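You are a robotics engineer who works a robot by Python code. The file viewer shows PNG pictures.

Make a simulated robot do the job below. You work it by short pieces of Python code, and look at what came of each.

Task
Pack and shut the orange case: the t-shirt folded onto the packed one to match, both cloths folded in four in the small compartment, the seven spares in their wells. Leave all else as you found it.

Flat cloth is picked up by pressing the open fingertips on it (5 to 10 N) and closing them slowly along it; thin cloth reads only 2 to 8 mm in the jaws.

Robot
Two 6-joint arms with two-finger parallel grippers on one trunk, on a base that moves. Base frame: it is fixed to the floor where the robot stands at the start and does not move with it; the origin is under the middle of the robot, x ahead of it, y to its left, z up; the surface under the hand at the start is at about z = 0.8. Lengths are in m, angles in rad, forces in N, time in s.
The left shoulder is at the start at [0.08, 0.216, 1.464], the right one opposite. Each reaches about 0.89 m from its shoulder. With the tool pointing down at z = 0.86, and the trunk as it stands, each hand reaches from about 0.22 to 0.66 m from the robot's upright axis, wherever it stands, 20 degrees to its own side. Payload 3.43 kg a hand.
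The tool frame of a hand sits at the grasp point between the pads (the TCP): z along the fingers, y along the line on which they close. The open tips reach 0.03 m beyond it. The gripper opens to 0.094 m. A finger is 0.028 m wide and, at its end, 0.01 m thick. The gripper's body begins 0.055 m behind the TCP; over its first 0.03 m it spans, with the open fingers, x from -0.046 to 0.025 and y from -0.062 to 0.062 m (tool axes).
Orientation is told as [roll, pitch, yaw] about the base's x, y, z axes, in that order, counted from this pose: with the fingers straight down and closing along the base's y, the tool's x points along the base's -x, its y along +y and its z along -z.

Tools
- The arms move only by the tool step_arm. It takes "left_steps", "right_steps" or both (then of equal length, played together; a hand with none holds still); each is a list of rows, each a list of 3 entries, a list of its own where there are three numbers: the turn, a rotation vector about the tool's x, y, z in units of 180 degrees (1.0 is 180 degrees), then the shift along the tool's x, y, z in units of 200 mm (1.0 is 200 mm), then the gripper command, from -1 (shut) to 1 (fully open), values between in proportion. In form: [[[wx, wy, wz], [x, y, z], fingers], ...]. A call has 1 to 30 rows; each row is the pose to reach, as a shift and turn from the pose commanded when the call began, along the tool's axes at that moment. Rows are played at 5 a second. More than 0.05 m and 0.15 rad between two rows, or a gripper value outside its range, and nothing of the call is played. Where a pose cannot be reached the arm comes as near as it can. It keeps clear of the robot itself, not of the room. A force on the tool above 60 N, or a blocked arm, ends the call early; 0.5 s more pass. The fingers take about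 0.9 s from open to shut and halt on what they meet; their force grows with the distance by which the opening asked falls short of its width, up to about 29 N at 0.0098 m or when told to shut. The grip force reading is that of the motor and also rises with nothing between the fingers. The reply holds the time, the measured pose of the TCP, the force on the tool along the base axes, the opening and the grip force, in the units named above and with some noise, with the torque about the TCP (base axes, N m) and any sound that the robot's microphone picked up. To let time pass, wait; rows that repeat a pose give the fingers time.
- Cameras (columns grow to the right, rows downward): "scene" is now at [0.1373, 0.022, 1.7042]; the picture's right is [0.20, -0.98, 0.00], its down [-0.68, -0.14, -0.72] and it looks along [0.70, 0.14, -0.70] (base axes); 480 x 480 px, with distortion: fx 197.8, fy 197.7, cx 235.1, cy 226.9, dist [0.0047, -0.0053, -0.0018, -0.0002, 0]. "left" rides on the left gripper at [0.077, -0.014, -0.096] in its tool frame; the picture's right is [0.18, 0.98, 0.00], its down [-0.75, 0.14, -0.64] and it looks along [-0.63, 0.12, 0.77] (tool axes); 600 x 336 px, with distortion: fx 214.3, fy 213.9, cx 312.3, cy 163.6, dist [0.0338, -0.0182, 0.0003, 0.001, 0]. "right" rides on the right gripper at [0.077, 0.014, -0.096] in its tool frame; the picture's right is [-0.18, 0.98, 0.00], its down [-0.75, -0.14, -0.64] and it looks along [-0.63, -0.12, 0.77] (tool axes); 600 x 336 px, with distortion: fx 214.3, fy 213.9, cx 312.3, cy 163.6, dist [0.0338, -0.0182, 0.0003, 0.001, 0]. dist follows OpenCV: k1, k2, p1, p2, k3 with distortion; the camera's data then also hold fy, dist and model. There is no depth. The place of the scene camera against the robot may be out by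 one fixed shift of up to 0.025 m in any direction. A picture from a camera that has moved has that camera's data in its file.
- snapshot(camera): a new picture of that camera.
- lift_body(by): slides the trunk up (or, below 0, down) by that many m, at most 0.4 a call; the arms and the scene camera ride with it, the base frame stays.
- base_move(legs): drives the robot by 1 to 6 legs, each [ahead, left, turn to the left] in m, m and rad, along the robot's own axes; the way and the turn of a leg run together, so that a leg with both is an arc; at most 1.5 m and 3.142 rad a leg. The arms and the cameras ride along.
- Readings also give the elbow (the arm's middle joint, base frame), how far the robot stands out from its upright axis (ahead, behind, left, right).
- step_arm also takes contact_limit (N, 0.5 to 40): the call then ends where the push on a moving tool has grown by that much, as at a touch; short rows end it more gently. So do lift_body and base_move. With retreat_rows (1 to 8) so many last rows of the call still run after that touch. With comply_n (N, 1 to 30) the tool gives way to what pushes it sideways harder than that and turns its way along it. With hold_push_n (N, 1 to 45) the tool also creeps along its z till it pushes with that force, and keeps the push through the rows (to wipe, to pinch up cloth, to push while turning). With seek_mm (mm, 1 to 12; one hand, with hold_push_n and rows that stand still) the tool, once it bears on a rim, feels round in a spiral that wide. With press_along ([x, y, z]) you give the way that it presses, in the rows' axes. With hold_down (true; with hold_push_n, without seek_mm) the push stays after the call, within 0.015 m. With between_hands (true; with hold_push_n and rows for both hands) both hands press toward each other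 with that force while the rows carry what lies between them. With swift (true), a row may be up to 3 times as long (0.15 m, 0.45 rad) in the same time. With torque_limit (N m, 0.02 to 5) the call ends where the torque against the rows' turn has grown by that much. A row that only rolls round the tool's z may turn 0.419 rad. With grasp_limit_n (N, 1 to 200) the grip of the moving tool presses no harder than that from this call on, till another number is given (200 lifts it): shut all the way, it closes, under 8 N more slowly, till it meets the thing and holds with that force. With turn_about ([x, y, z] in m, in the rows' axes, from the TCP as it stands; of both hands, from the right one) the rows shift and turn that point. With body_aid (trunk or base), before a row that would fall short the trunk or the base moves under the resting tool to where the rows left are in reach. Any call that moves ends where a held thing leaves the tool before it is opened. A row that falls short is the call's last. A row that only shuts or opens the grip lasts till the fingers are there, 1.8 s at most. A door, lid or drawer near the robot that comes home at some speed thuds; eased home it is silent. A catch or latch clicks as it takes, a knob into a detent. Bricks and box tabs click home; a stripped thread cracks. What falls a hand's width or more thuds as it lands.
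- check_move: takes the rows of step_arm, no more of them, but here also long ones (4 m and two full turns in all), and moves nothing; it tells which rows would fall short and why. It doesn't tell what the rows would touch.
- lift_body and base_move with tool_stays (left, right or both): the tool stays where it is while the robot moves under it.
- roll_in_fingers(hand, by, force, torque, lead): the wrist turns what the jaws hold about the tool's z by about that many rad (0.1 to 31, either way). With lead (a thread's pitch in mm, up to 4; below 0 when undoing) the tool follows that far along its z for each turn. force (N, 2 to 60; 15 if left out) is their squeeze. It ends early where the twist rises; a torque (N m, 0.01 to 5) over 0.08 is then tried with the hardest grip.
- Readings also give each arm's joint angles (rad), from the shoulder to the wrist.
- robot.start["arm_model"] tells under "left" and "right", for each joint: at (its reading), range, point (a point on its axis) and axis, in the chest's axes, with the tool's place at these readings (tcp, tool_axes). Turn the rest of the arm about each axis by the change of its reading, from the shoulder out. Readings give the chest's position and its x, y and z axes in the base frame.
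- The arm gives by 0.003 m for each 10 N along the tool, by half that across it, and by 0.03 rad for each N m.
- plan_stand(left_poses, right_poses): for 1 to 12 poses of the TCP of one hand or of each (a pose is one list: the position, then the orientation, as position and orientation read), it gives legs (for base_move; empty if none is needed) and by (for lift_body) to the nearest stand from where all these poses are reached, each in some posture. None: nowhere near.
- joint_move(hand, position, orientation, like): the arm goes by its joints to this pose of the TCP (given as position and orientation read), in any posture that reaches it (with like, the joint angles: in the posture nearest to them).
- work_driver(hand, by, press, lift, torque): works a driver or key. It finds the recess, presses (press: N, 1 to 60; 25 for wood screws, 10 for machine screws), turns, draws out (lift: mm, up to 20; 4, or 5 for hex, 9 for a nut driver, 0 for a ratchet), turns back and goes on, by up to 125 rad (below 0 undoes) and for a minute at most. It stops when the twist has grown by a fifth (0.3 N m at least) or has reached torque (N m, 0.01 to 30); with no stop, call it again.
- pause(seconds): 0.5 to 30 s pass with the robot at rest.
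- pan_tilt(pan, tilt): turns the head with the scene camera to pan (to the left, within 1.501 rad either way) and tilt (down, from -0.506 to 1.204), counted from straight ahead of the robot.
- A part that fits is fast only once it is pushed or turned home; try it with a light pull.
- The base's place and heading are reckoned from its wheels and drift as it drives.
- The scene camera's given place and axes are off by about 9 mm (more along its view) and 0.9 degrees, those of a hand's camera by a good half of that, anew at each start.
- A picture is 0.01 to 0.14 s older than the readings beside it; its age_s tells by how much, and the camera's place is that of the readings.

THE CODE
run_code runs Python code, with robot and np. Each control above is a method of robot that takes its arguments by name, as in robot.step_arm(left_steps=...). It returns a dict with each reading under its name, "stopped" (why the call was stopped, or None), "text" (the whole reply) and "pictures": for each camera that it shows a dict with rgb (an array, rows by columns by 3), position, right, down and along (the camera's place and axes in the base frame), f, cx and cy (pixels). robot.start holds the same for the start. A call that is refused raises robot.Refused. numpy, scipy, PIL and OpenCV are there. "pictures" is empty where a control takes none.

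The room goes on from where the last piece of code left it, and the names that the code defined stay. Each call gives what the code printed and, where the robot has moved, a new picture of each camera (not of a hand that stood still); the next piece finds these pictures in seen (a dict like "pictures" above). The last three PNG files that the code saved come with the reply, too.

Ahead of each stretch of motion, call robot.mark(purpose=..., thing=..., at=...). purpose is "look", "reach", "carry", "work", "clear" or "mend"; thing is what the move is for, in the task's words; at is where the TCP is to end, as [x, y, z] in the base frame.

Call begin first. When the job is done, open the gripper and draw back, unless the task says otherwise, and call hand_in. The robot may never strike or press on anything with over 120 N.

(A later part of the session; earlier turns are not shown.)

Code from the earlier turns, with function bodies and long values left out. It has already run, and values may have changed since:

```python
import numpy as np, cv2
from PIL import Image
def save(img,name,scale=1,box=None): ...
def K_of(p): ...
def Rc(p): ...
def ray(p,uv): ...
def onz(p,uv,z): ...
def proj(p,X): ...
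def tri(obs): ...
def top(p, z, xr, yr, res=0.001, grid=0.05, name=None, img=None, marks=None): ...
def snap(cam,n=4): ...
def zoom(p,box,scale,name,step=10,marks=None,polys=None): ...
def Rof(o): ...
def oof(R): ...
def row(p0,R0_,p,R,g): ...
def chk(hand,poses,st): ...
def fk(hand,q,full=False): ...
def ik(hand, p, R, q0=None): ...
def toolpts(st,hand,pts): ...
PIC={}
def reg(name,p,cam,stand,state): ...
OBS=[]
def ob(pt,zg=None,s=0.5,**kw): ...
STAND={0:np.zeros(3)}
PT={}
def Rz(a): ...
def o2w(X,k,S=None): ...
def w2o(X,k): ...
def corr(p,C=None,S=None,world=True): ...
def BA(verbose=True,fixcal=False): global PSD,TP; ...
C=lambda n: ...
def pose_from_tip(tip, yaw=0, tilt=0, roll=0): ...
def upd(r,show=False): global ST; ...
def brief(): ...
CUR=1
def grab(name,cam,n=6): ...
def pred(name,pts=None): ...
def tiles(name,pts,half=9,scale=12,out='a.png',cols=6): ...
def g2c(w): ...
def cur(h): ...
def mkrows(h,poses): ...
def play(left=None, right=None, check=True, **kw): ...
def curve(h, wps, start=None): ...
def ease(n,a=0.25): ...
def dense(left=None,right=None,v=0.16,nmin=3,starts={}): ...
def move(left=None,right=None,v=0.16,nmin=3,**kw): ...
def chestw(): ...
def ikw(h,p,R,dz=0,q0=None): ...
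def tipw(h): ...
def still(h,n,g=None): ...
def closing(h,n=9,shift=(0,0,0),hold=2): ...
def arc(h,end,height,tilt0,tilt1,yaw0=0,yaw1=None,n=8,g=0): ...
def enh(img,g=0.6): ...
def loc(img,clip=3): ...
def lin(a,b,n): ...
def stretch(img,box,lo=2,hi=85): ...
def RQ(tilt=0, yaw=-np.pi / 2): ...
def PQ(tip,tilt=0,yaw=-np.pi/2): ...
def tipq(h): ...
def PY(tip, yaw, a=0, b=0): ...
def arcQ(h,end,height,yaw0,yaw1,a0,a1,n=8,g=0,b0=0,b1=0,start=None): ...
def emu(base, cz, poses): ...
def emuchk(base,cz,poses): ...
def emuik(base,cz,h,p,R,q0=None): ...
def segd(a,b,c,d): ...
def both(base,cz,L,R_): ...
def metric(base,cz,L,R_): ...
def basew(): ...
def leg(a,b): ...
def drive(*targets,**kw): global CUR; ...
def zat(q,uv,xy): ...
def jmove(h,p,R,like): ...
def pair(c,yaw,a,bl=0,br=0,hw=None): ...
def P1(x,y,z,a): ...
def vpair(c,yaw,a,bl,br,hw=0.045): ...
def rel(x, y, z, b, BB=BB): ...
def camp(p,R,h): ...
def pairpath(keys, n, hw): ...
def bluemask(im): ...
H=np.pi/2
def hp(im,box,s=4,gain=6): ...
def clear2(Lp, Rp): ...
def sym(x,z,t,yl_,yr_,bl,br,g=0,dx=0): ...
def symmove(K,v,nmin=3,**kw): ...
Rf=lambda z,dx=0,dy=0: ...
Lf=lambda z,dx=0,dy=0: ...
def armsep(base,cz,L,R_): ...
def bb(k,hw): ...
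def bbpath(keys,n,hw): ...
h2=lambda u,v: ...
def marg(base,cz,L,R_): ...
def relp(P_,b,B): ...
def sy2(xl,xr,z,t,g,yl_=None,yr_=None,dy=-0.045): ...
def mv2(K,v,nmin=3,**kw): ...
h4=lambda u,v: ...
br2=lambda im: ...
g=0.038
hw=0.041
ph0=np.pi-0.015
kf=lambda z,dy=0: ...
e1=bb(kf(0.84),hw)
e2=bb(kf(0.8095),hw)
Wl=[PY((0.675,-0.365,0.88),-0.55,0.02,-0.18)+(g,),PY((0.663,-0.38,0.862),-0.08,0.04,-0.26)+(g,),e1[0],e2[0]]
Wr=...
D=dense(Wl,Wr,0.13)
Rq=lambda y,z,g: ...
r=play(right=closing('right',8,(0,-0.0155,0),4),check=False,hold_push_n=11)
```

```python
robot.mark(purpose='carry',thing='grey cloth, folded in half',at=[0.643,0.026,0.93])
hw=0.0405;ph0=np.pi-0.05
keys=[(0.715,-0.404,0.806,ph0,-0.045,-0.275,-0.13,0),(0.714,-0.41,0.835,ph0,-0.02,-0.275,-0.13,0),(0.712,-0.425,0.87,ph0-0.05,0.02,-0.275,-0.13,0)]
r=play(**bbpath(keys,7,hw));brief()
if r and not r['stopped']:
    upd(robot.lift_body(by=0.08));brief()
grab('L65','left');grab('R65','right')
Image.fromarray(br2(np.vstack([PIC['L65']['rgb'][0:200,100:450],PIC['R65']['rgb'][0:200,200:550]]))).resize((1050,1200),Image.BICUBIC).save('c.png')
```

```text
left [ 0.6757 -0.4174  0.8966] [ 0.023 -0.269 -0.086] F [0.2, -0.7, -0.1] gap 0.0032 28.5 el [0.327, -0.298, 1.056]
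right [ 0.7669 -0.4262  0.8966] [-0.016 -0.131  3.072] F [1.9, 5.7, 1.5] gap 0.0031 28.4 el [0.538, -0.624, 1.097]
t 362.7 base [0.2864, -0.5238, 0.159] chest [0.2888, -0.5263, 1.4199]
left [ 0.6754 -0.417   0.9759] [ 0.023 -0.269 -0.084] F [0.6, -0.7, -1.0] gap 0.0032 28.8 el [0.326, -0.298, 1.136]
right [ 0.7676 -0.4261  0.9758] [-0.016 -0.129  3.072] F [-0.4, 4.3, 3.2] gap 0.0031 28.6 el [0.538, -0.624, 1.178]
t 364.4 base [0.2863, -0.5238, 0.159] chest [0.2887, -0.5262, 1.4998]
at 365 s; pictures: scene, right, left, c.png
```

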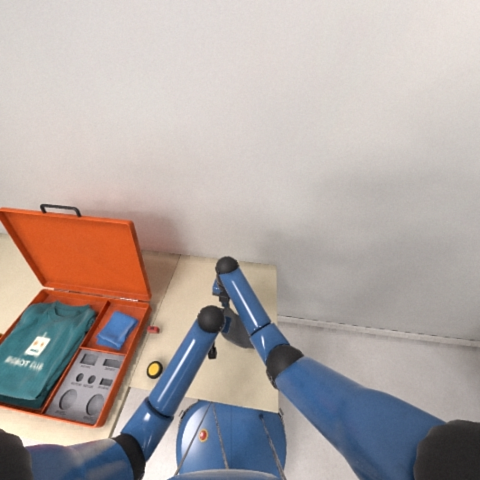

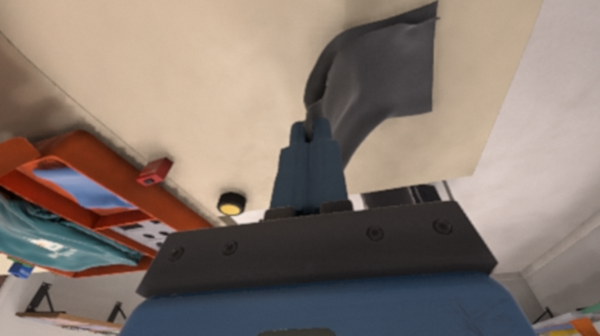

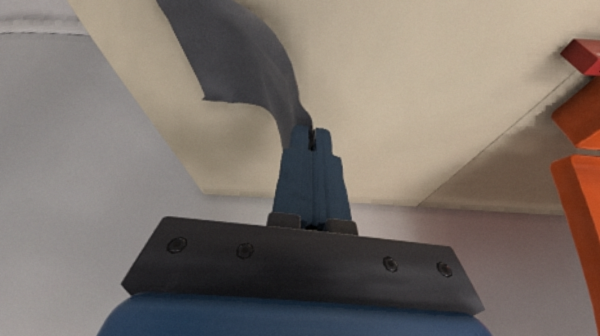

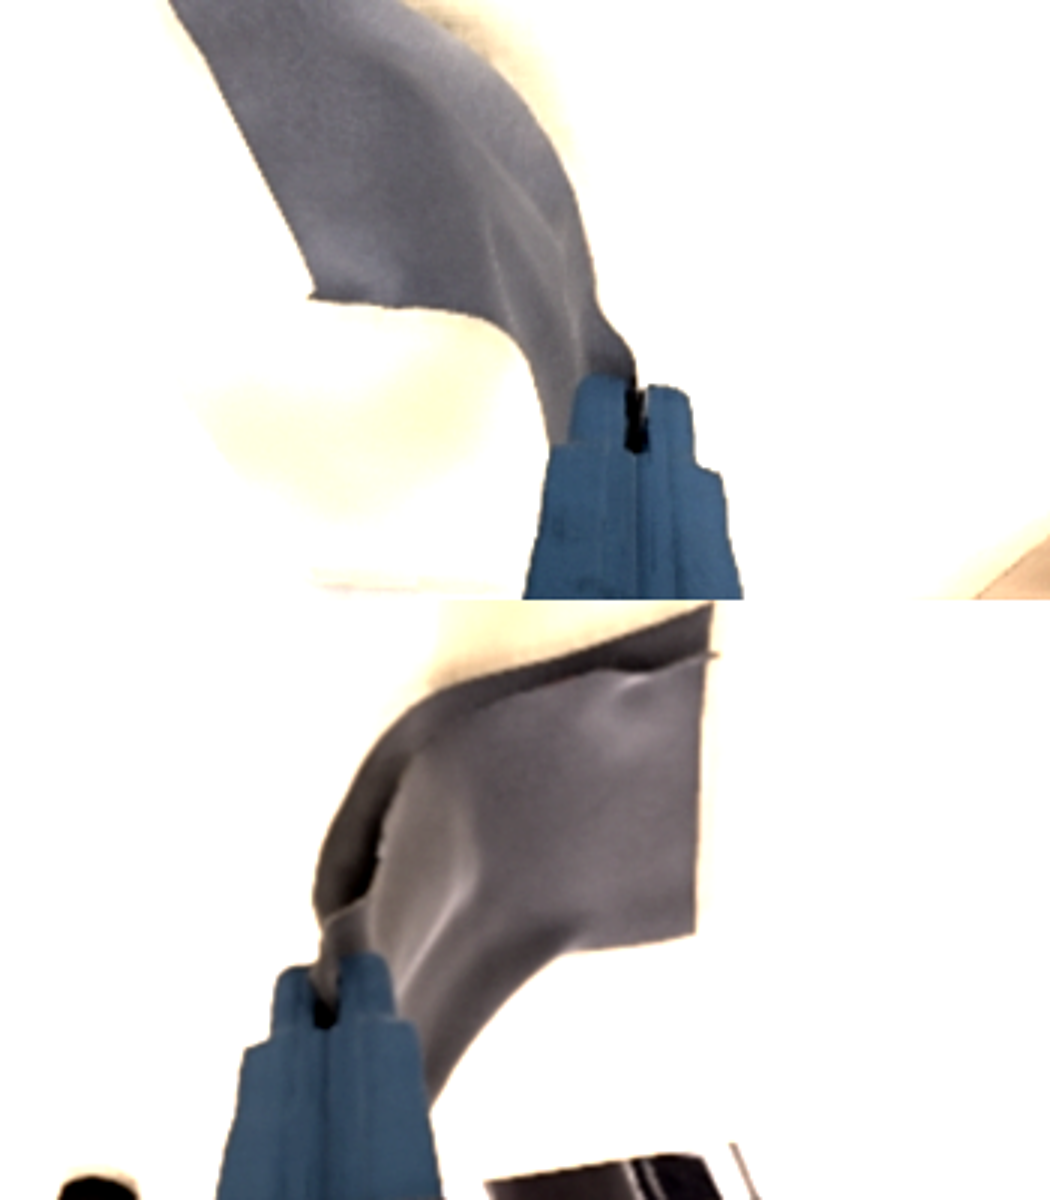

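```python
b=basew();c0=(tipq('left')+tipq('right'))/2
end=np.array([b[0]+0.42*np.cos(b[2]),b[1]+0.42*np.sin(b[2])])
K2=[(c0[0],c0[1],c0[2],ph0-0.05,0.02,-0.275,-0.13,0),(0.705,-0.44,1.02,2.62,0.18,-0.26,-0.15,0),(0.697,-0.452,1.085,2.1,0.32,-0.23,-0.18,0),(end[0],end[1],1.13,H+b[2],0.42,-0.21,-0.19,0)]
D=bbpath(K2,17,hw);print(np.round(np.min([marg(b,1.5,a,c) for a,c in zip(D['left'],D['right'])],0),3))
r=play(**D);brief()
if r and not r['stopped']:
    drive((0.14,-0.27,0.0),(0.135,0.026,0));brief()
grab('L66','left');grab('R66','right');grab('S66','scene')
save(PIC['L66']['rgb'],'b.png',2);save(PIC['R66']['rgb'],'c.png',2)
save(PIC['S66']['rgb'],'a.png',3,(90,170,410,440))
```

```text
[-0.     0.117  1.326 -1.92  -0.579 -2.394]
left [ 0.681  -0.4124  1.1582] [ 0.428 -0.199 -1.498] F [0.7, -2.0, -0.1] gap 0.0032 28.3 el [0.359, -0.309, 1.137]
right [ 0.6951 -0.5051  1.1581] [-0.426 -0.173  1.801] F [2.8, 3.5, 1.6] gap 0.0031 29.4 el [0.427, -0.707, 1.137]
t 368.5 base [0.2864, -0.5238, 0.159] chest [0.2886, -0.5263, 1.4998]
base now [0.1306 0.0169 0.0101] stand 12
left [0.5379 0.0649 1.1581] [ 0.429 -0.19  -1.632] F [-0.7, -1.6, 0.6] gap 0.0031 28.9 el [0.232, 0.212, 1.137]
right [ 0.5404 -0.0286  1.1579] [-0.426 -0.176  1.67 ] F [3.2, 2.8, 2.9] gap 0.0031 29.5 el [0.248, -0.191, 1.137]
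t 373.2 base [0.1329, 0.0094, 0.031] chest [0.1338, 0.0033, 1.4998]
at 375 s; pictures: scene, right, left, b.png, c.png, a.png
```

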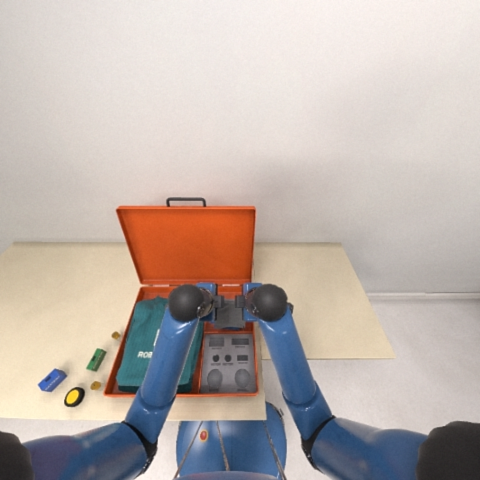

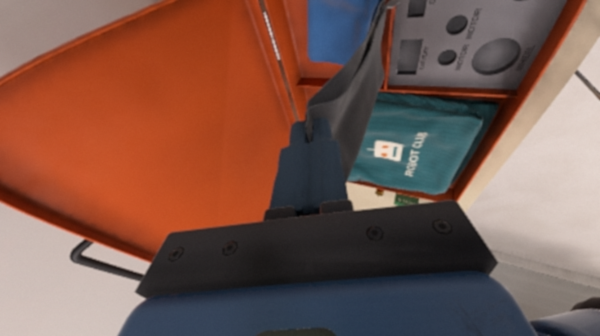

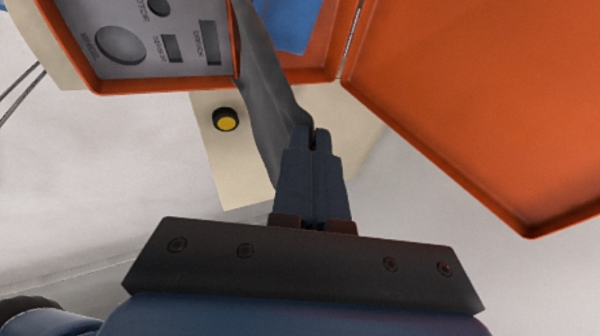

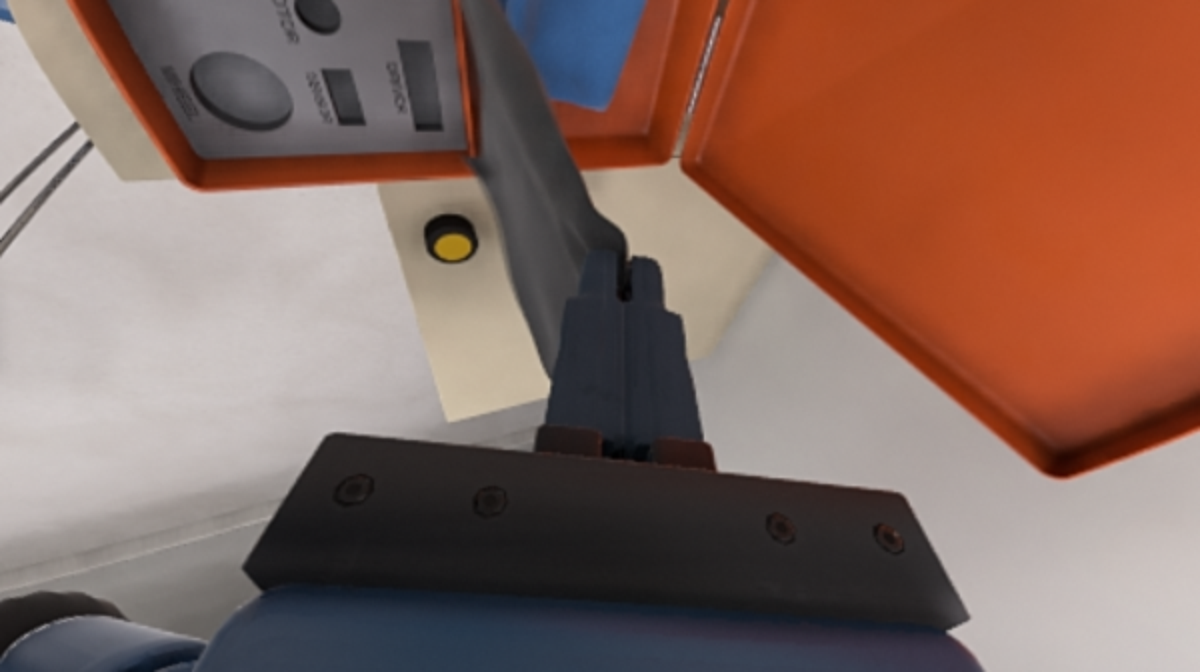

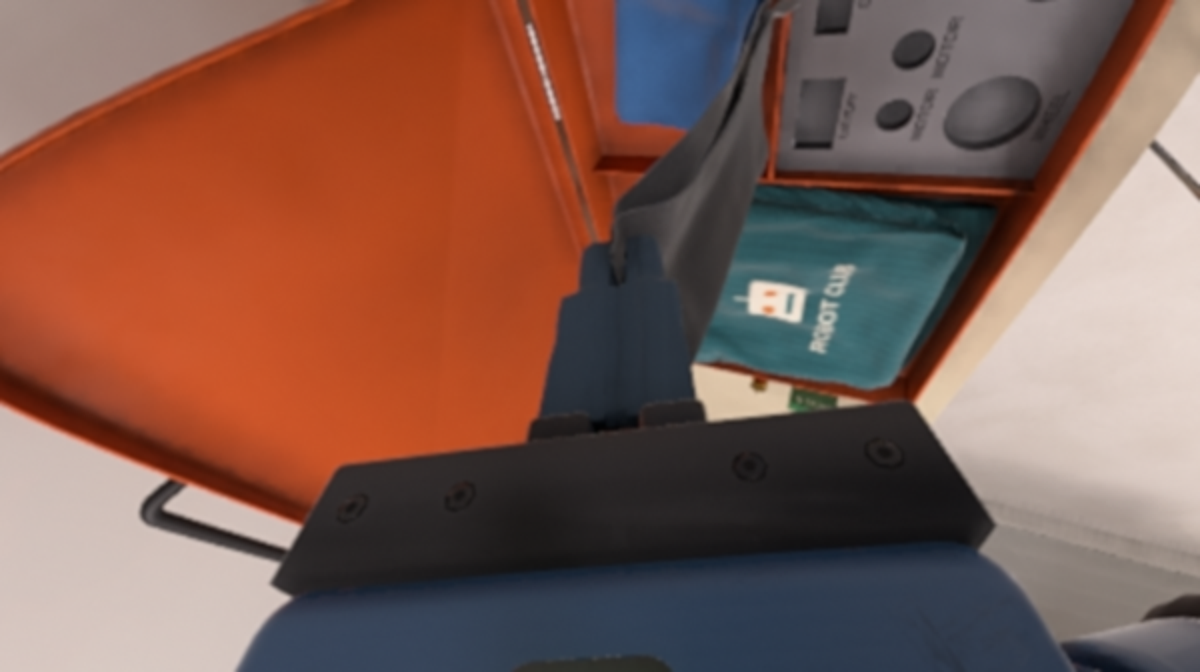

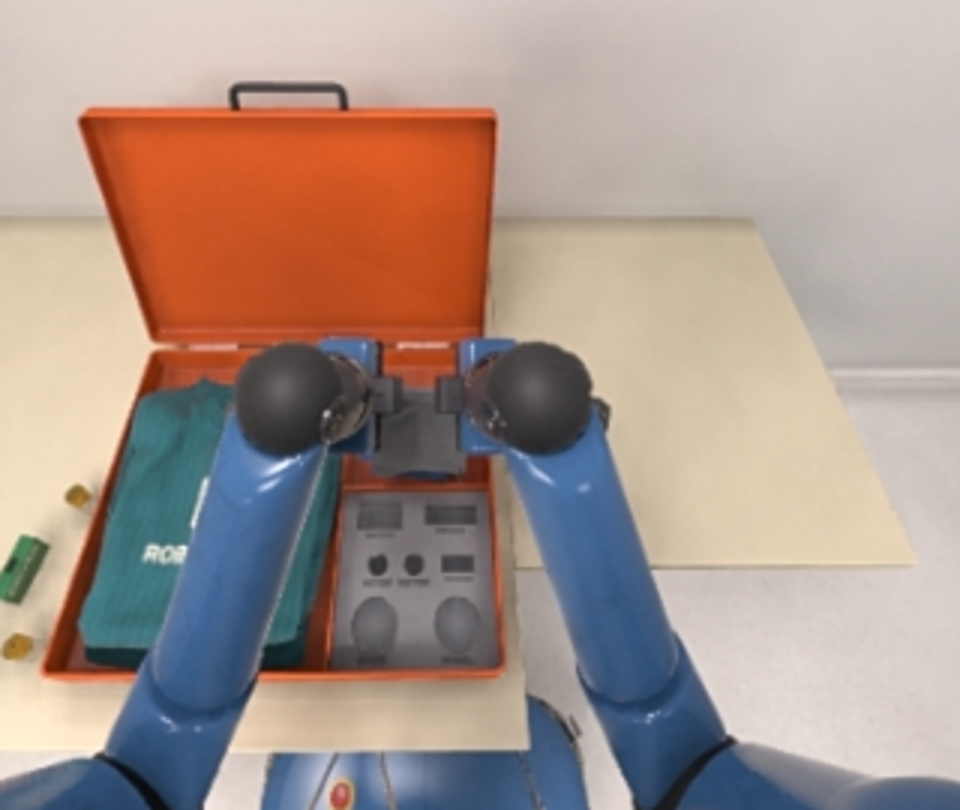

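```python
ob('mot2R',R66=h2(913,50),S66=(227.4,357.8));ob('mot2L',R66=h2(894,115),S66=(215.4,357.9))
ob('drv2 nl',L66=h2(396,40));ob('drv2 fl',L66=h2(429,40));ob('drv2 fr',L66=h2(443,131));ob('drv2 nr',L66=h2(415,132))
ob('sens2 nl',L66=h2(320,69));ob('sens2 fl',L66=h2(351,68));ob('sens2 fr',L66=h2(366,125));ob('sens2 nr',L66=h2(338,126))
ob('bat2 fr',R66=h2(802,80));ob('bat2 nr',R66=h2(846,79));ob('bat2 nl',R66=h2(832,148));ob('bat2 fl',R66=h2(793,148))
ob('tab nr',S66=(265.9,419.7));ob('tab2 nr',s=1.0,S66=(395,357.5))
BA(False);print(STAND[CUR],basew())
for n in('L66','R66','S66'):
    print(n,[(o[1],np.round(proj(C(n),PT[o[1]])[0]-o[2],1).tolist()) for o in OBS if o[0]==n])
print(tipq('left'),tipq('right'),PT['mot2R'],PT['mot2L'])
print(onz(C('S66'),(214,327.5),0.897),onz(C('S66'),(244,327.3),0.897),onz(C('L66'),h2(470,160),0.897),onz(C('R66'),h2(790,3),0.897),onz(C('R66'),h2(770,150),0.897))
```

```text
[-0.0011  0.0052 -0.0218] [0.1318 0.0146 0.0092]
L66 [('drv2 nl', [0.4, -0.2]), ('drv2 fl', [0.6, 0.2]), ('drv2 fr', [0.3, -0.1]), ('drv2 nr', [0.0, -0.4]), ('sens2 nl', [-0.1, -0.3]), ('sens2 fl', [-0.4, 0.1]), ('sens2 fr', [0.1, -0.2]), ('sens2 nr', [0.2, -0.3])]
R66 [('mot2R', [0.5, -0.1]), ('mot2L', [0.2, -0.0]), ('bat2 fr', [-0.1, -0.4]), ('bat2 nr', [0.3, -0.4]), ('bat2 nl', [0.0, 0.6]), ('bat2 fl', [0.0, 0.2])]
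S66 [('mot2R', [0.2, -0.1]), ('mot2L', [0.2, -0.2]), ('tab nr', [0.0, 0.3]), ('tab2 nr', [1.2, -0.0])]
[0.5501 0.0549 1.1309] [ 0.5505 -0.0265  1.1306] [0.4524 0.0277 0.8206] [0.4521 0.0756 0.8209]
[0.5412 0.0834 0.897 ] [ 0.5422 -0.0374  0.897 ] [ 0.5333 -0.0392  0.897 ] [ 0.5338 -0.0301  0.897 ] [0.5374 0.0653 0.897 ]
at 375 s; pictures: none, as the robot has not moved
```

```python
yc=0.022
c0=(tipq('left')+tipq('right'))/2
keys=[(c0[0],c0[1],c0[2],H+0.005,0.42,-0.21,-0.19,0),(0.562,yc,1.08,H,0.33,-0.21,-0.19,0),(0.59,yc,1.048,H,0.25,-0.21,-0.19,0),(0.652,yc,0.992,H,0.15,-0.21,-0.19,0),(0.708,yc,0.935,H,0.17,-0.21,-0.19,0)]
r=play(**bbpath(keys,18,hw));brief()
grab('L67','left');grab('R67','right');grab('S67','scene')
top(C('R67'),0.818,(0.52,0.76),(-0.10,0.14),0.0003,0.01,'b.png')
top(C('L67'),0.818,(0.52,0.76),(-0.10,0.14),0.0003,0.01,'c.png')
top(C('S67'),0.818,(0.50,0.78),(-0.12,0.16),0.0004,0.02,'a.png')
```

```text
left [0.7028 0.0779 0.9637] [ 0.173 -0.209 -1.585] F [-0.4, -0.9, 0.8] gap 0.0031 29.0 el [0.356, 0.191, 1.17]
right [ 0.7046 -0.0143  0.9647] [-0.169 -0.187  1.627] F [1.0, 3.0, 2.9] gap 0.0031 28.3 el [0.369, -0.156, 1.171]
t 378.8 base [0.1328, 0.0097, 0.033] chest [0.1339, 0.0064, 1.4998]
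at 379 s; pictures: scene, right, left, b.png, c.png, a.png
```

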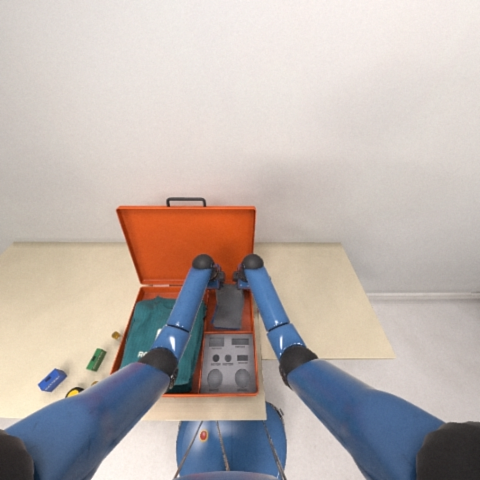

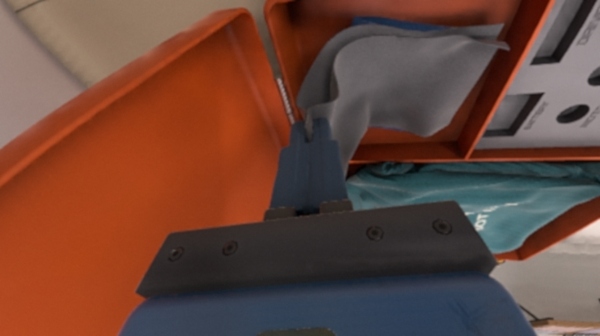

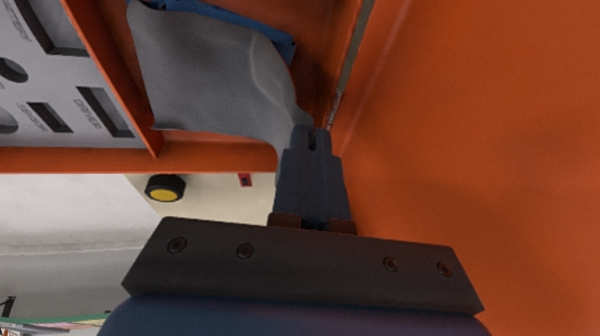

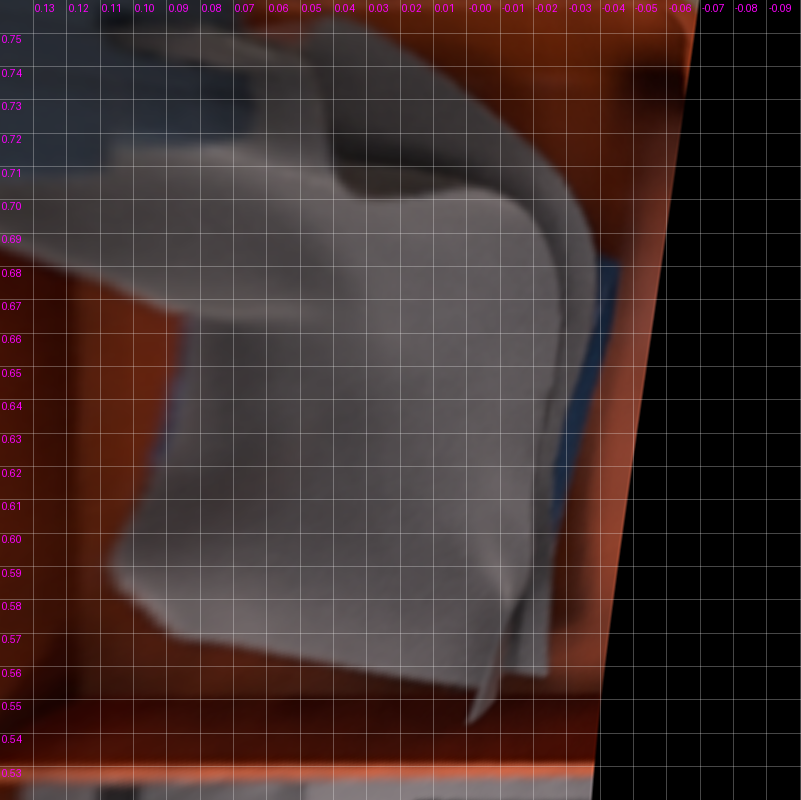

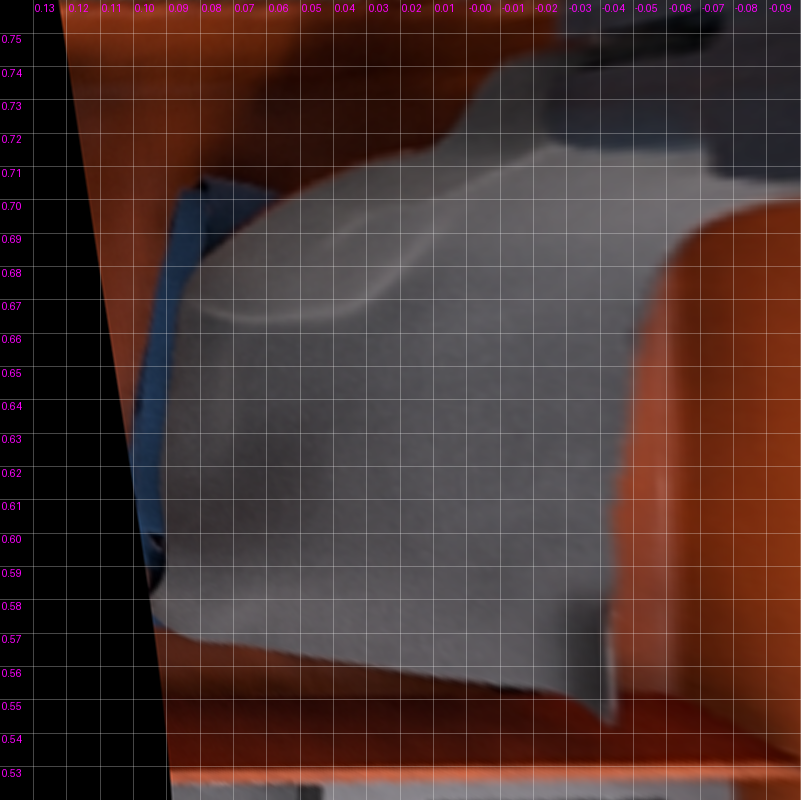

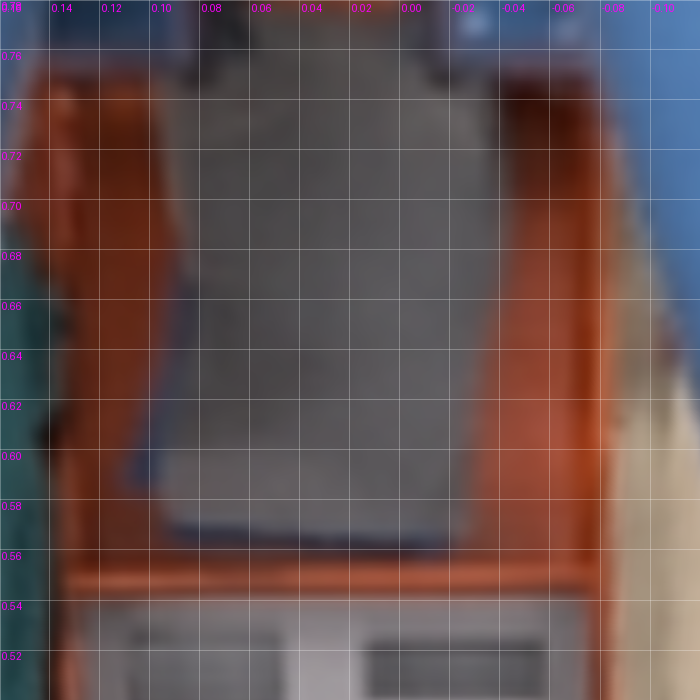

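```python
robot.mark(purpose='work',thing='grey cloth, second fold in the small compartment',at=[0.6,0.028,0.87])
print(tri([(C('L67'),(151,128)),(C('R67'),(510,48))]),tri([(C('L67'),(127,6)),(C('R67'),(440,130))]))
c0=(tipq('left')+tipq('right'))/2
keys=[(c0[0],c0[1],c0[2],H,0.17,-0.21,-0.19,0),(0.667,0.023,0.914,H-0.04,0.3,-0.2,-0.2,0),(0.629,0.026,0.883,H-0.08,0.48,-0.2,-0.2,0),(0.607,0.028,0.854,H-0.11,0.6,-0.2,-0.2,0)]
r=play(**bbpath(keys,12,hw));brief();print(tipq('left'),tipq('right'))
grab('L68','left');grab('R68','right');grab('S68','scene')
save(br2(PIC['L68']['rgb']),'b.png',4,(180,30,480,200));save(br2(PIC['R68']['rgb']),'c.png',4,(160,30,460,200))
top(C('S68'),0.828,(0.50,0.78),(-0.12,0.16),0.0004,0.02,'a.png')
```

```text
(array([ 0.5598, -0.0159,  0.8453]), [array([-0.4,  0.1]), array([-0.5, -0.1])]) (array([0.5761, 0.0919, 0.8233]), [array([2.5, 0. ]), array([1.4, 0.3])])
left [0.5946 0.0807 0.8791] [ 0.606 -0.162 -1.768] F [-0.3, -2.4, -1.1] gap 0.0031 28.7 el [0.195, 0.229, 1.136]
right [ 0.5877 -0.012   0.878 ] [-0.613 -0.168  1.593] F [2.2, 1.6, 3.4] gap 0.0031 28.8 el [0.214, -0.211, 1.136]
t 381.6 base [0.1328, 0.0097, 0.033] chest [0.134, 0.0064, 1.4998]
[0.611  0.068  0.8544] [ 0.6035 -0.0126  0.8534]
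at 382 s; pictures: scene, right, left, b.png, c.png, a.png
```

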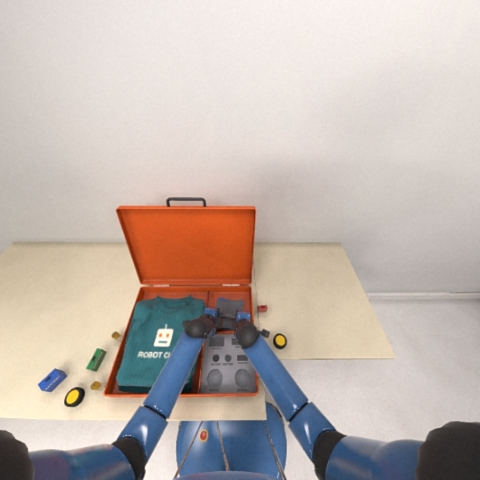

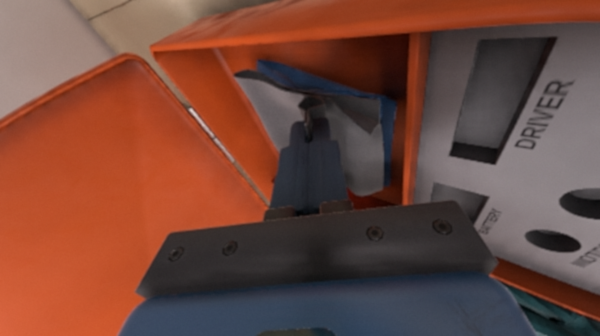

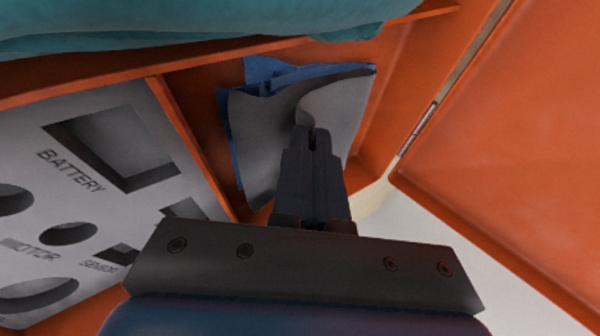

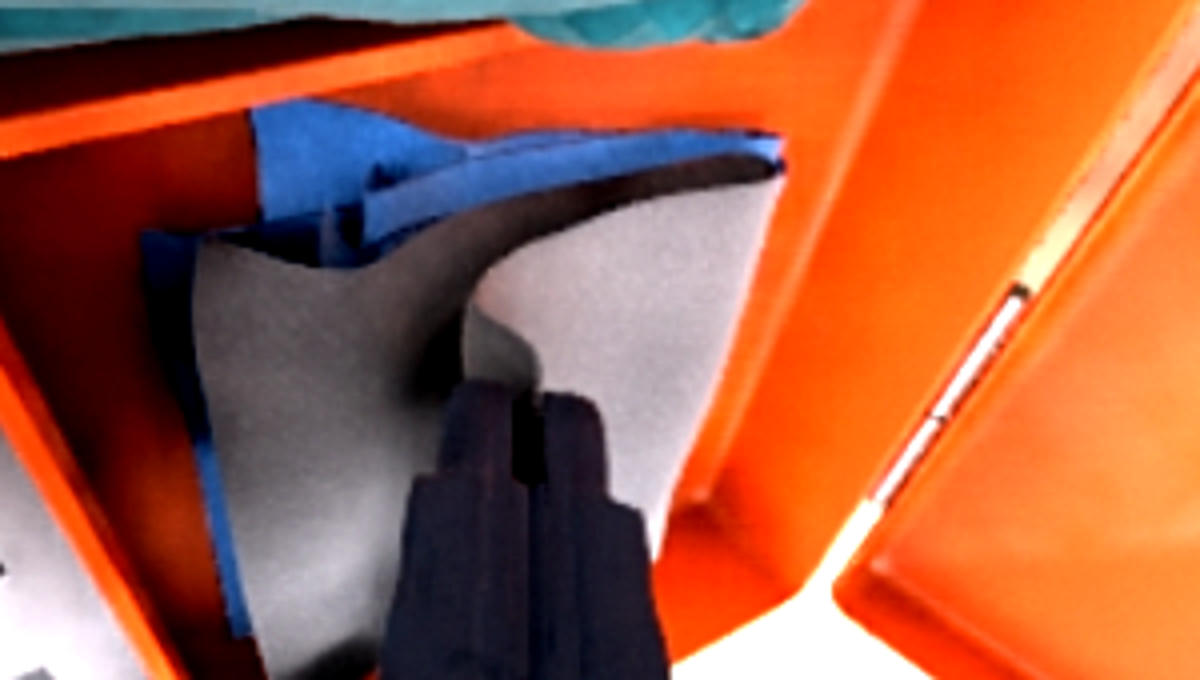

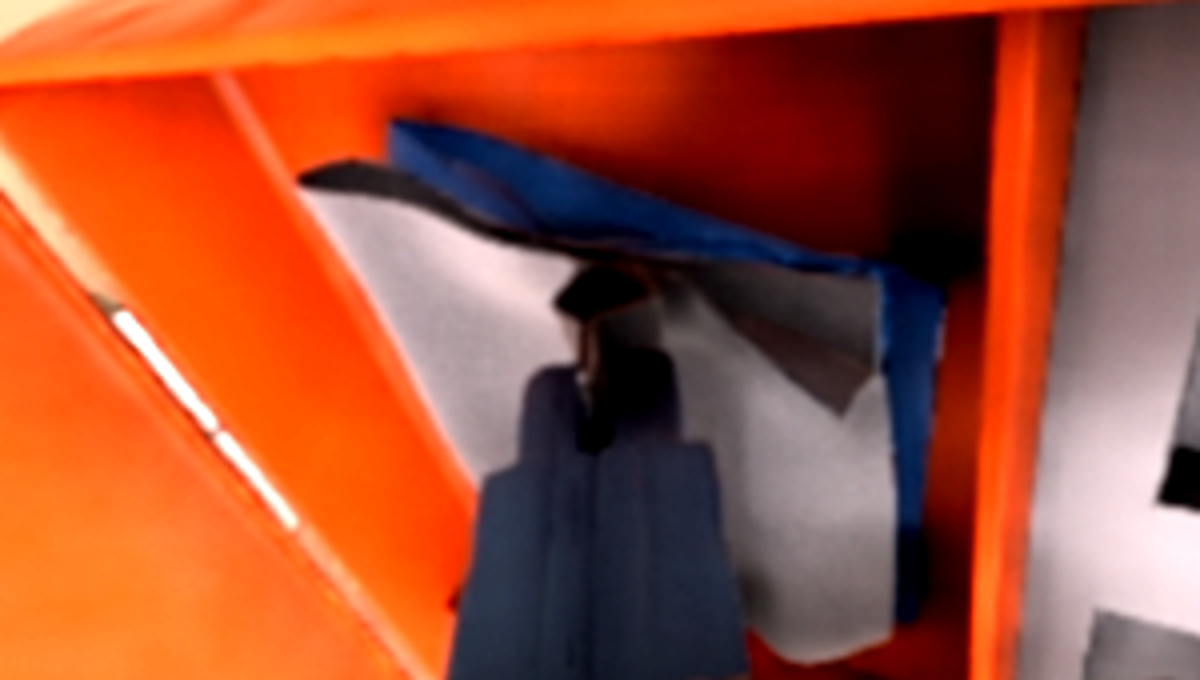

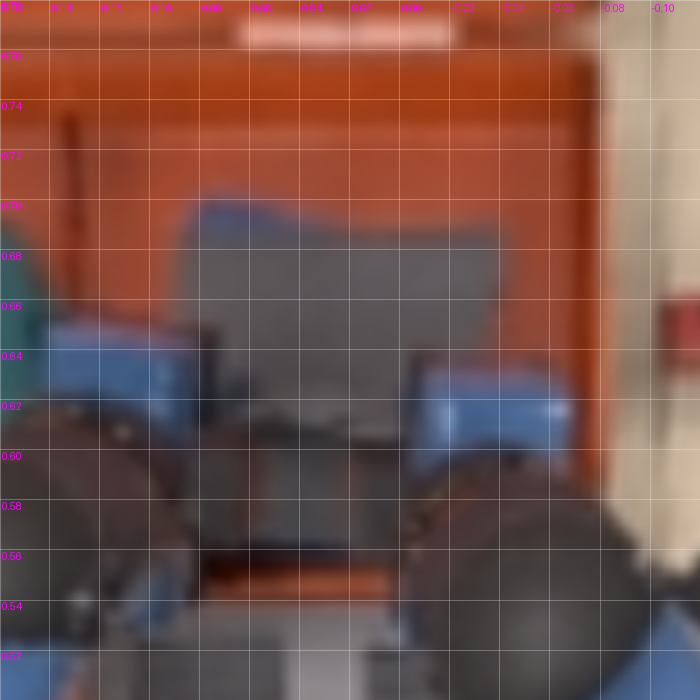

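```python
ph=H-0.17
keys=[(0.607,0.028,0.854,H-0.1,0.6,-0.2,-0.2,0),(0.601,0.029,0.843,ph,0.57,-0.2,-0.2,0),(0.595,0.029,0.843,ph,0.5,-0.2,-0.2,0.016)]
r=play(**bbpath(keys,7,hw));brief()
keys=[keys[-1],(0.583,0.029,0.841,ph+0.03,0.35,-0.2,-0.2,0.016),(0.572,0.029,0.844,ph+0.1,0.22,-0.2,-0.2,0.016),(0.562,0.029,0.858,ph+0.14,0.18,-0.2,-0.2,0.016),(0.55,0.028,0.90,H,0.15,-0.2,-0.2,0.02),(0.535,0.028,0.96,H,0.15,-0.2,-0.2,0.03)]
r=play(**bbpath(keys,18,hw));brief()
grab('L69','left');grab('R69','right');grab('S69','scene')
top(C('R69'),0.828,(0.52,0.76),(-0.10,0.14),0.0003,0.01,'b.png',img=np.clip(PIC['R69']['rgb']*1.6,0,255).astype(np.uint8))
top(C('L69'),0.828,(0.52,0.76),(-0.10,0.14),0.0003,0.01,'c.png',img=np.clip(PIC['L69']['rgb']*1.6,0,255).astype(np.uint8))
Image.fromarray(br2(np.vstack([PIC['L69']['rgb'][0:140,270:450],PIC['R69']['rgb'][0:140,170:350]]))).resize((900,1400),Image.BICUBIC).save('a.png')
```

```text
left [0.5887 0.0828 0.8689] [ 0.513 -0.176 -1.819] F [-0.2, -2.6, -0.4] gap 0.0162 0.0 el [0.205, 0.225, 1.136]
right [ 0.5746 -0.0098  0.8693] [-0.51  -0.168  1.524] F [2.7, 2.9, 3.1] gap 0.0161 0.1 el [0.219, -0.207, 1.136]
t 383.6 base [0.1328, 0.0097, 0.033] chest [0.1339, 0.0065, 1.4998]
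left [0.5305 0.0782 0.99  ] [ 0.155 -0.202 -1.58 ] F [-0.4, -1.3, 0.3] gap 0.0281 0.0 el [0.202, 0.226, 1.136]
right [ 0.532  -0.0156  0.9892] [-0.154 -0.201  1.62 ] F [2.3, 2.9, 1.2] gap 0.0311 0.1 el [0.224, -0.205, 1.136]
t 387.8 base [0.1328, 0.0097, 0.033] chest [0.1339, 0.0064, 1.4998]
at 388 s; pictures: scene, right, left, b.png, c.png, a.png
```

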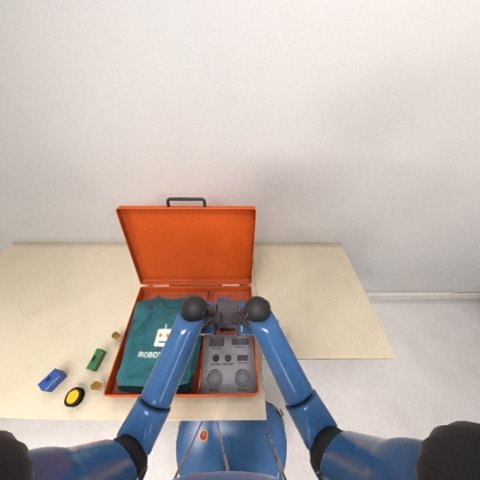

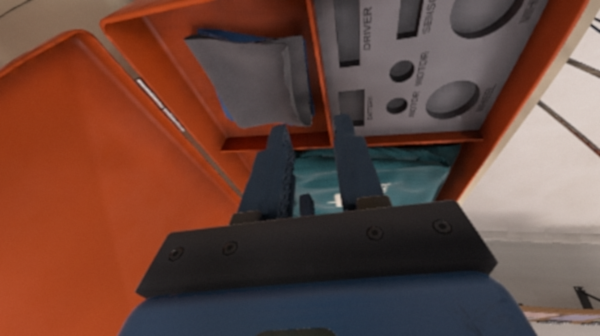

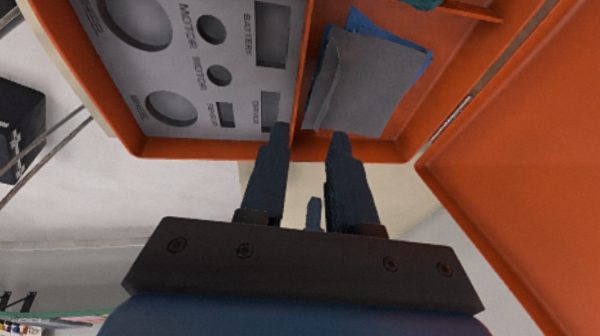

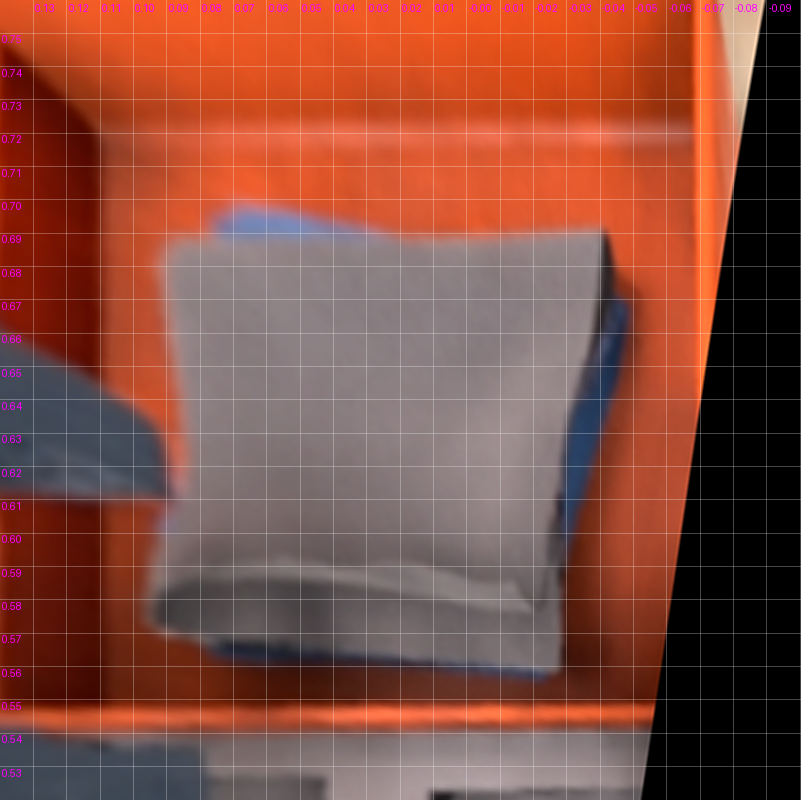

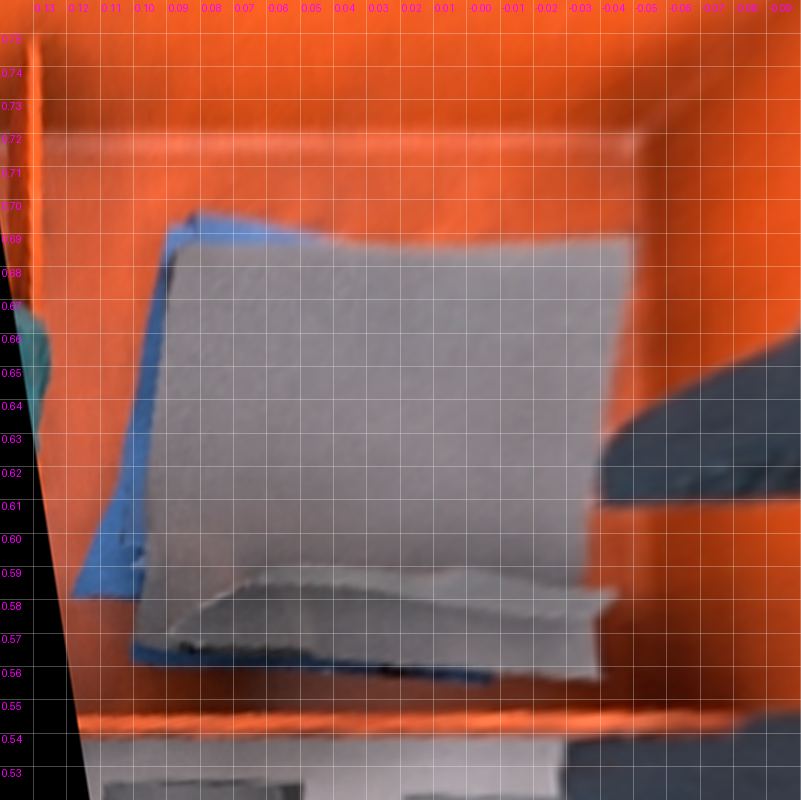

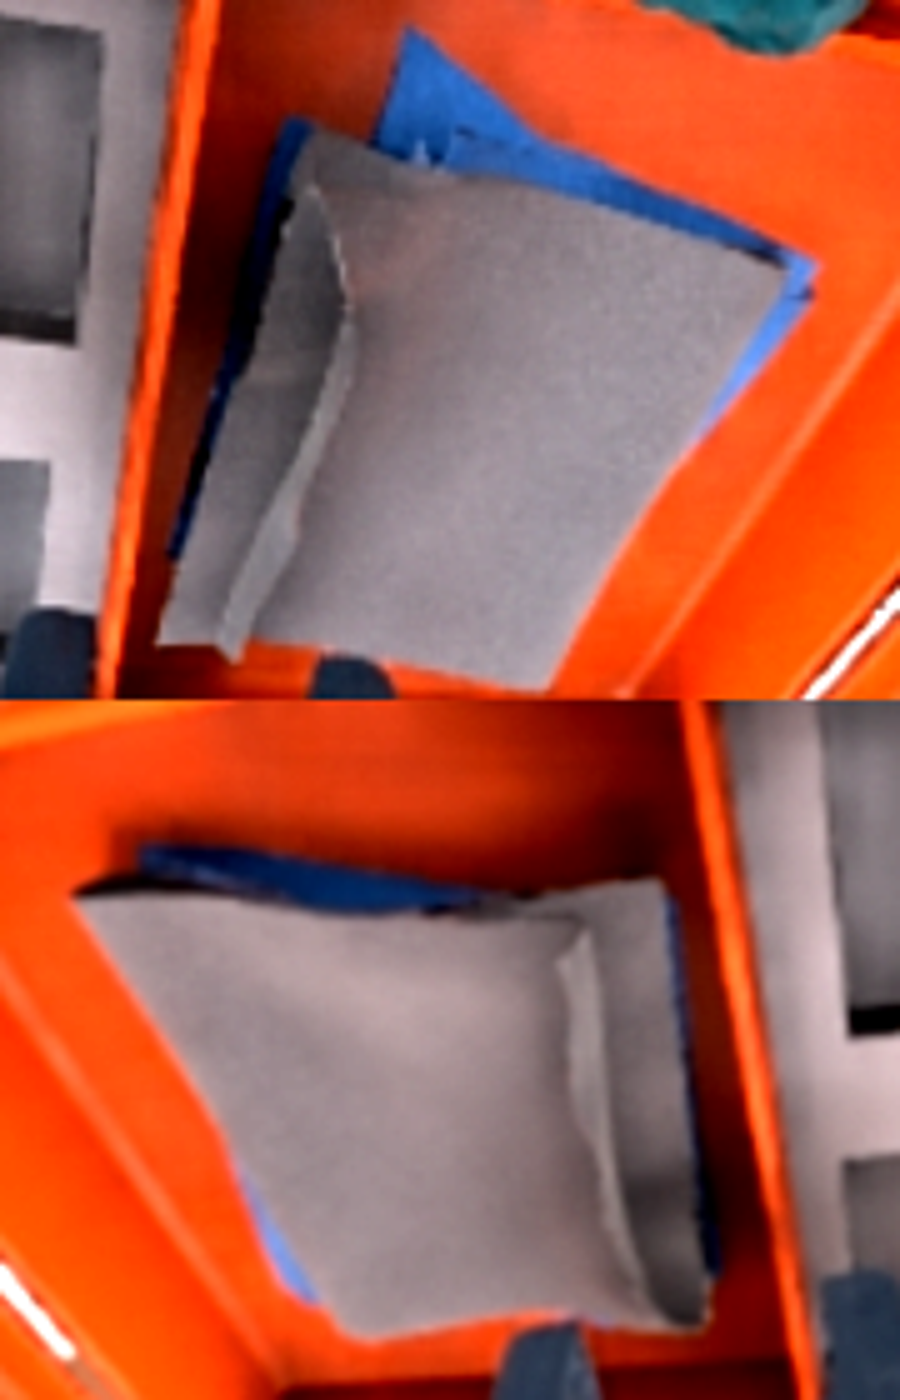

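```python
h5l=lambda u,v:(270+u/5-0.4,v/5-0.4);h5r=lambda u,v:(170+u/5-0.4,(v-700)/5-0.4)
print(tri([(C('L69'),h5l(236,662)),(C('R69'),h5r(558,963))]))
print(tri([(C('L69'),h5l(217,648)),(C('R69'),h5r(586,930))]))
print(tri([(C('L69'),h5l(297,540)),(C('R69'),h5r(580,1112))]))
print(tri([(C('L69'),h5l(158,644)),(C('R69'),h5r(662,880))]))
print(tri([(C('L69'),h5l(545,693)),(C('R69'),h5r(72,892))]))
print(tri([(C('L69'),h5l(312,185)),(C('R69'),h5r(668,1322))]))
```

```text
(array([ 0.5762, -0.0236,  0.8509]), [array([0.9, 0.2]), array([ 1.2, -0.3])])
(array([ 0.5716, -0.0258,  0.8431]), [array([0.5, 0.1]), array([ 0.7, -0.2])])
(array([0.5846, 0.0132, 0.8433]), [array([0.2, 0.1]), array([ 0.2, -0.1])])
(array([ 0.5557, -0.0306,  0.8375]), [array([0.3, 0.1]), array([ 0.4, -0.1])])
(array([ 0.6841, -0.0442,  0.8349]), [array([0.1, 0.1]), array([ 0.2, -0.1])])
(array([0.576 , 0.0893, 0.8295]), [array([5.4, 1.8]), array([ 3.9, -0.9])])
at 388 s; pictures: none, as the robot has not moved
```

```python
for n in['L0','L17','L18','L23','L26','L27','R11','R14','R16','R18','R23','R26','R27','L16','L15','L14']:
    if n in PIC:
        q=C(n);uv=proj(q,np.array([[0.385,0.675,0.83],[0.45,0.54,0.83],[0.365,0.503,0.83],[0.533,0.502,0.83],[0.334,0.576,0.81]]))
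        print(n,np.round(q['position'],2),np.round(uv).astype(int).tolist())
top(C('S69'),0.83,(0.28,0.60),(0.44,0.76),0.0004,0.02,'a.png')
```

```text
L0 [0.34 0.25 1.09] [[612, 111], [494, 135], [518, 69], [437, 174], [575, 51]]
L17 [0.67 0.85 1.05] [[87, 185], [186, 234], [148, 252], [242, 239], [109, 221]]
L18 [0.68 0.57 0.96] [[-10000, -10000], [-10000, -10000], [-10000, -10000], [-10000, -10000], [-10000, -10000]]
L23 [0.52 0.28 1.34] [[467, 239], [475, 183], [537, 195], [445, 150], [525, 223]]
L26 [0.42 0.38 1.09] [[516, 99], [405, 83], [453, -13], [339, 117], [512, 4]]
L27 [0.42 0.38 1.09] [[515, 99], [405, 83], [453, -12], [339, 117], [511, 5]]
R11 [0.51 0.69 1.04] [[131, -98], [196, 115], [103, 108], [259, 167], [76, 15]]
R14 [0.45 0.67 0.97] [[194, 7], [341, 177], [263, 213], [432, 194], [208, 150]]
R16 [0.52 0.67 1.06] [[139, -130], [197, 87], [105, 79], [259, 144], [80, -16]]
R18 [0.44 0.59 0.95] [[-10000, -10000], [167, -56], [-10000, -10000], [202, 118], [-10000, -10000]]
R23 [0.5  0.07 1.33] [[520, 248], [507, 203], [567, 209], [469, 178], [570, 230]]
R26 [0.55 0.08 1.02] [[-10000, -10000], [-10000, -10000], [-10000, -10000], [-10000, -10000], [-10000, -10000]]
R27 [0.49 0.08 1.06] [[-10000, -10000], [-10000, -10000], [-10000, -10000], [-10000, -10000], [-10000, -10000]]
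L16 [0.61 1.13 1.05] [[43, 239], [99, 280], [51, 282], [147, 290], [30, 252]]
L15 [0.73 1.13 0.95] [[229, 319], [280, 349], [255, 348], [318, 363], [236, 324]]
L14 [0.28 1.11 0.97] [[177, 298], [184, 325], [133, 320], [213, 336], [133, 294]]
at 388 s; pictures: a.png
```

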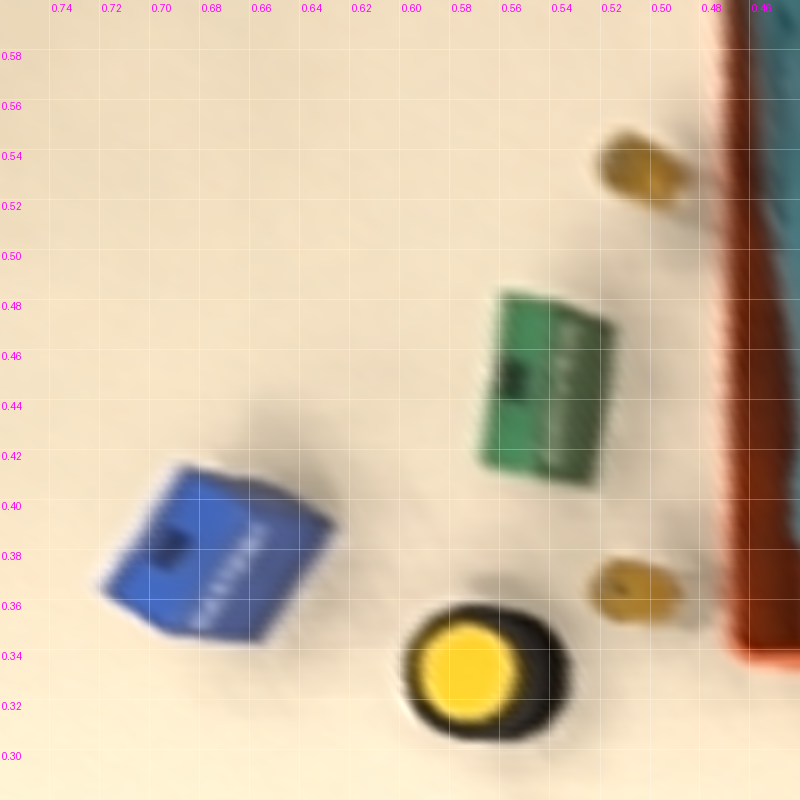

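```python
zoom(PIC['R14']['rgb'],(140,0,460,250),4,'a.png',10)
zoom(PIC['L26']['rgb'],(320,0,570,150),5,'b.png',10)
zoom(PIC['L17']['rgb'],(50,150,270,280),5,'c.png',10)
```

```text
at 388 s; pictures: a.png, b.png, c.png
```

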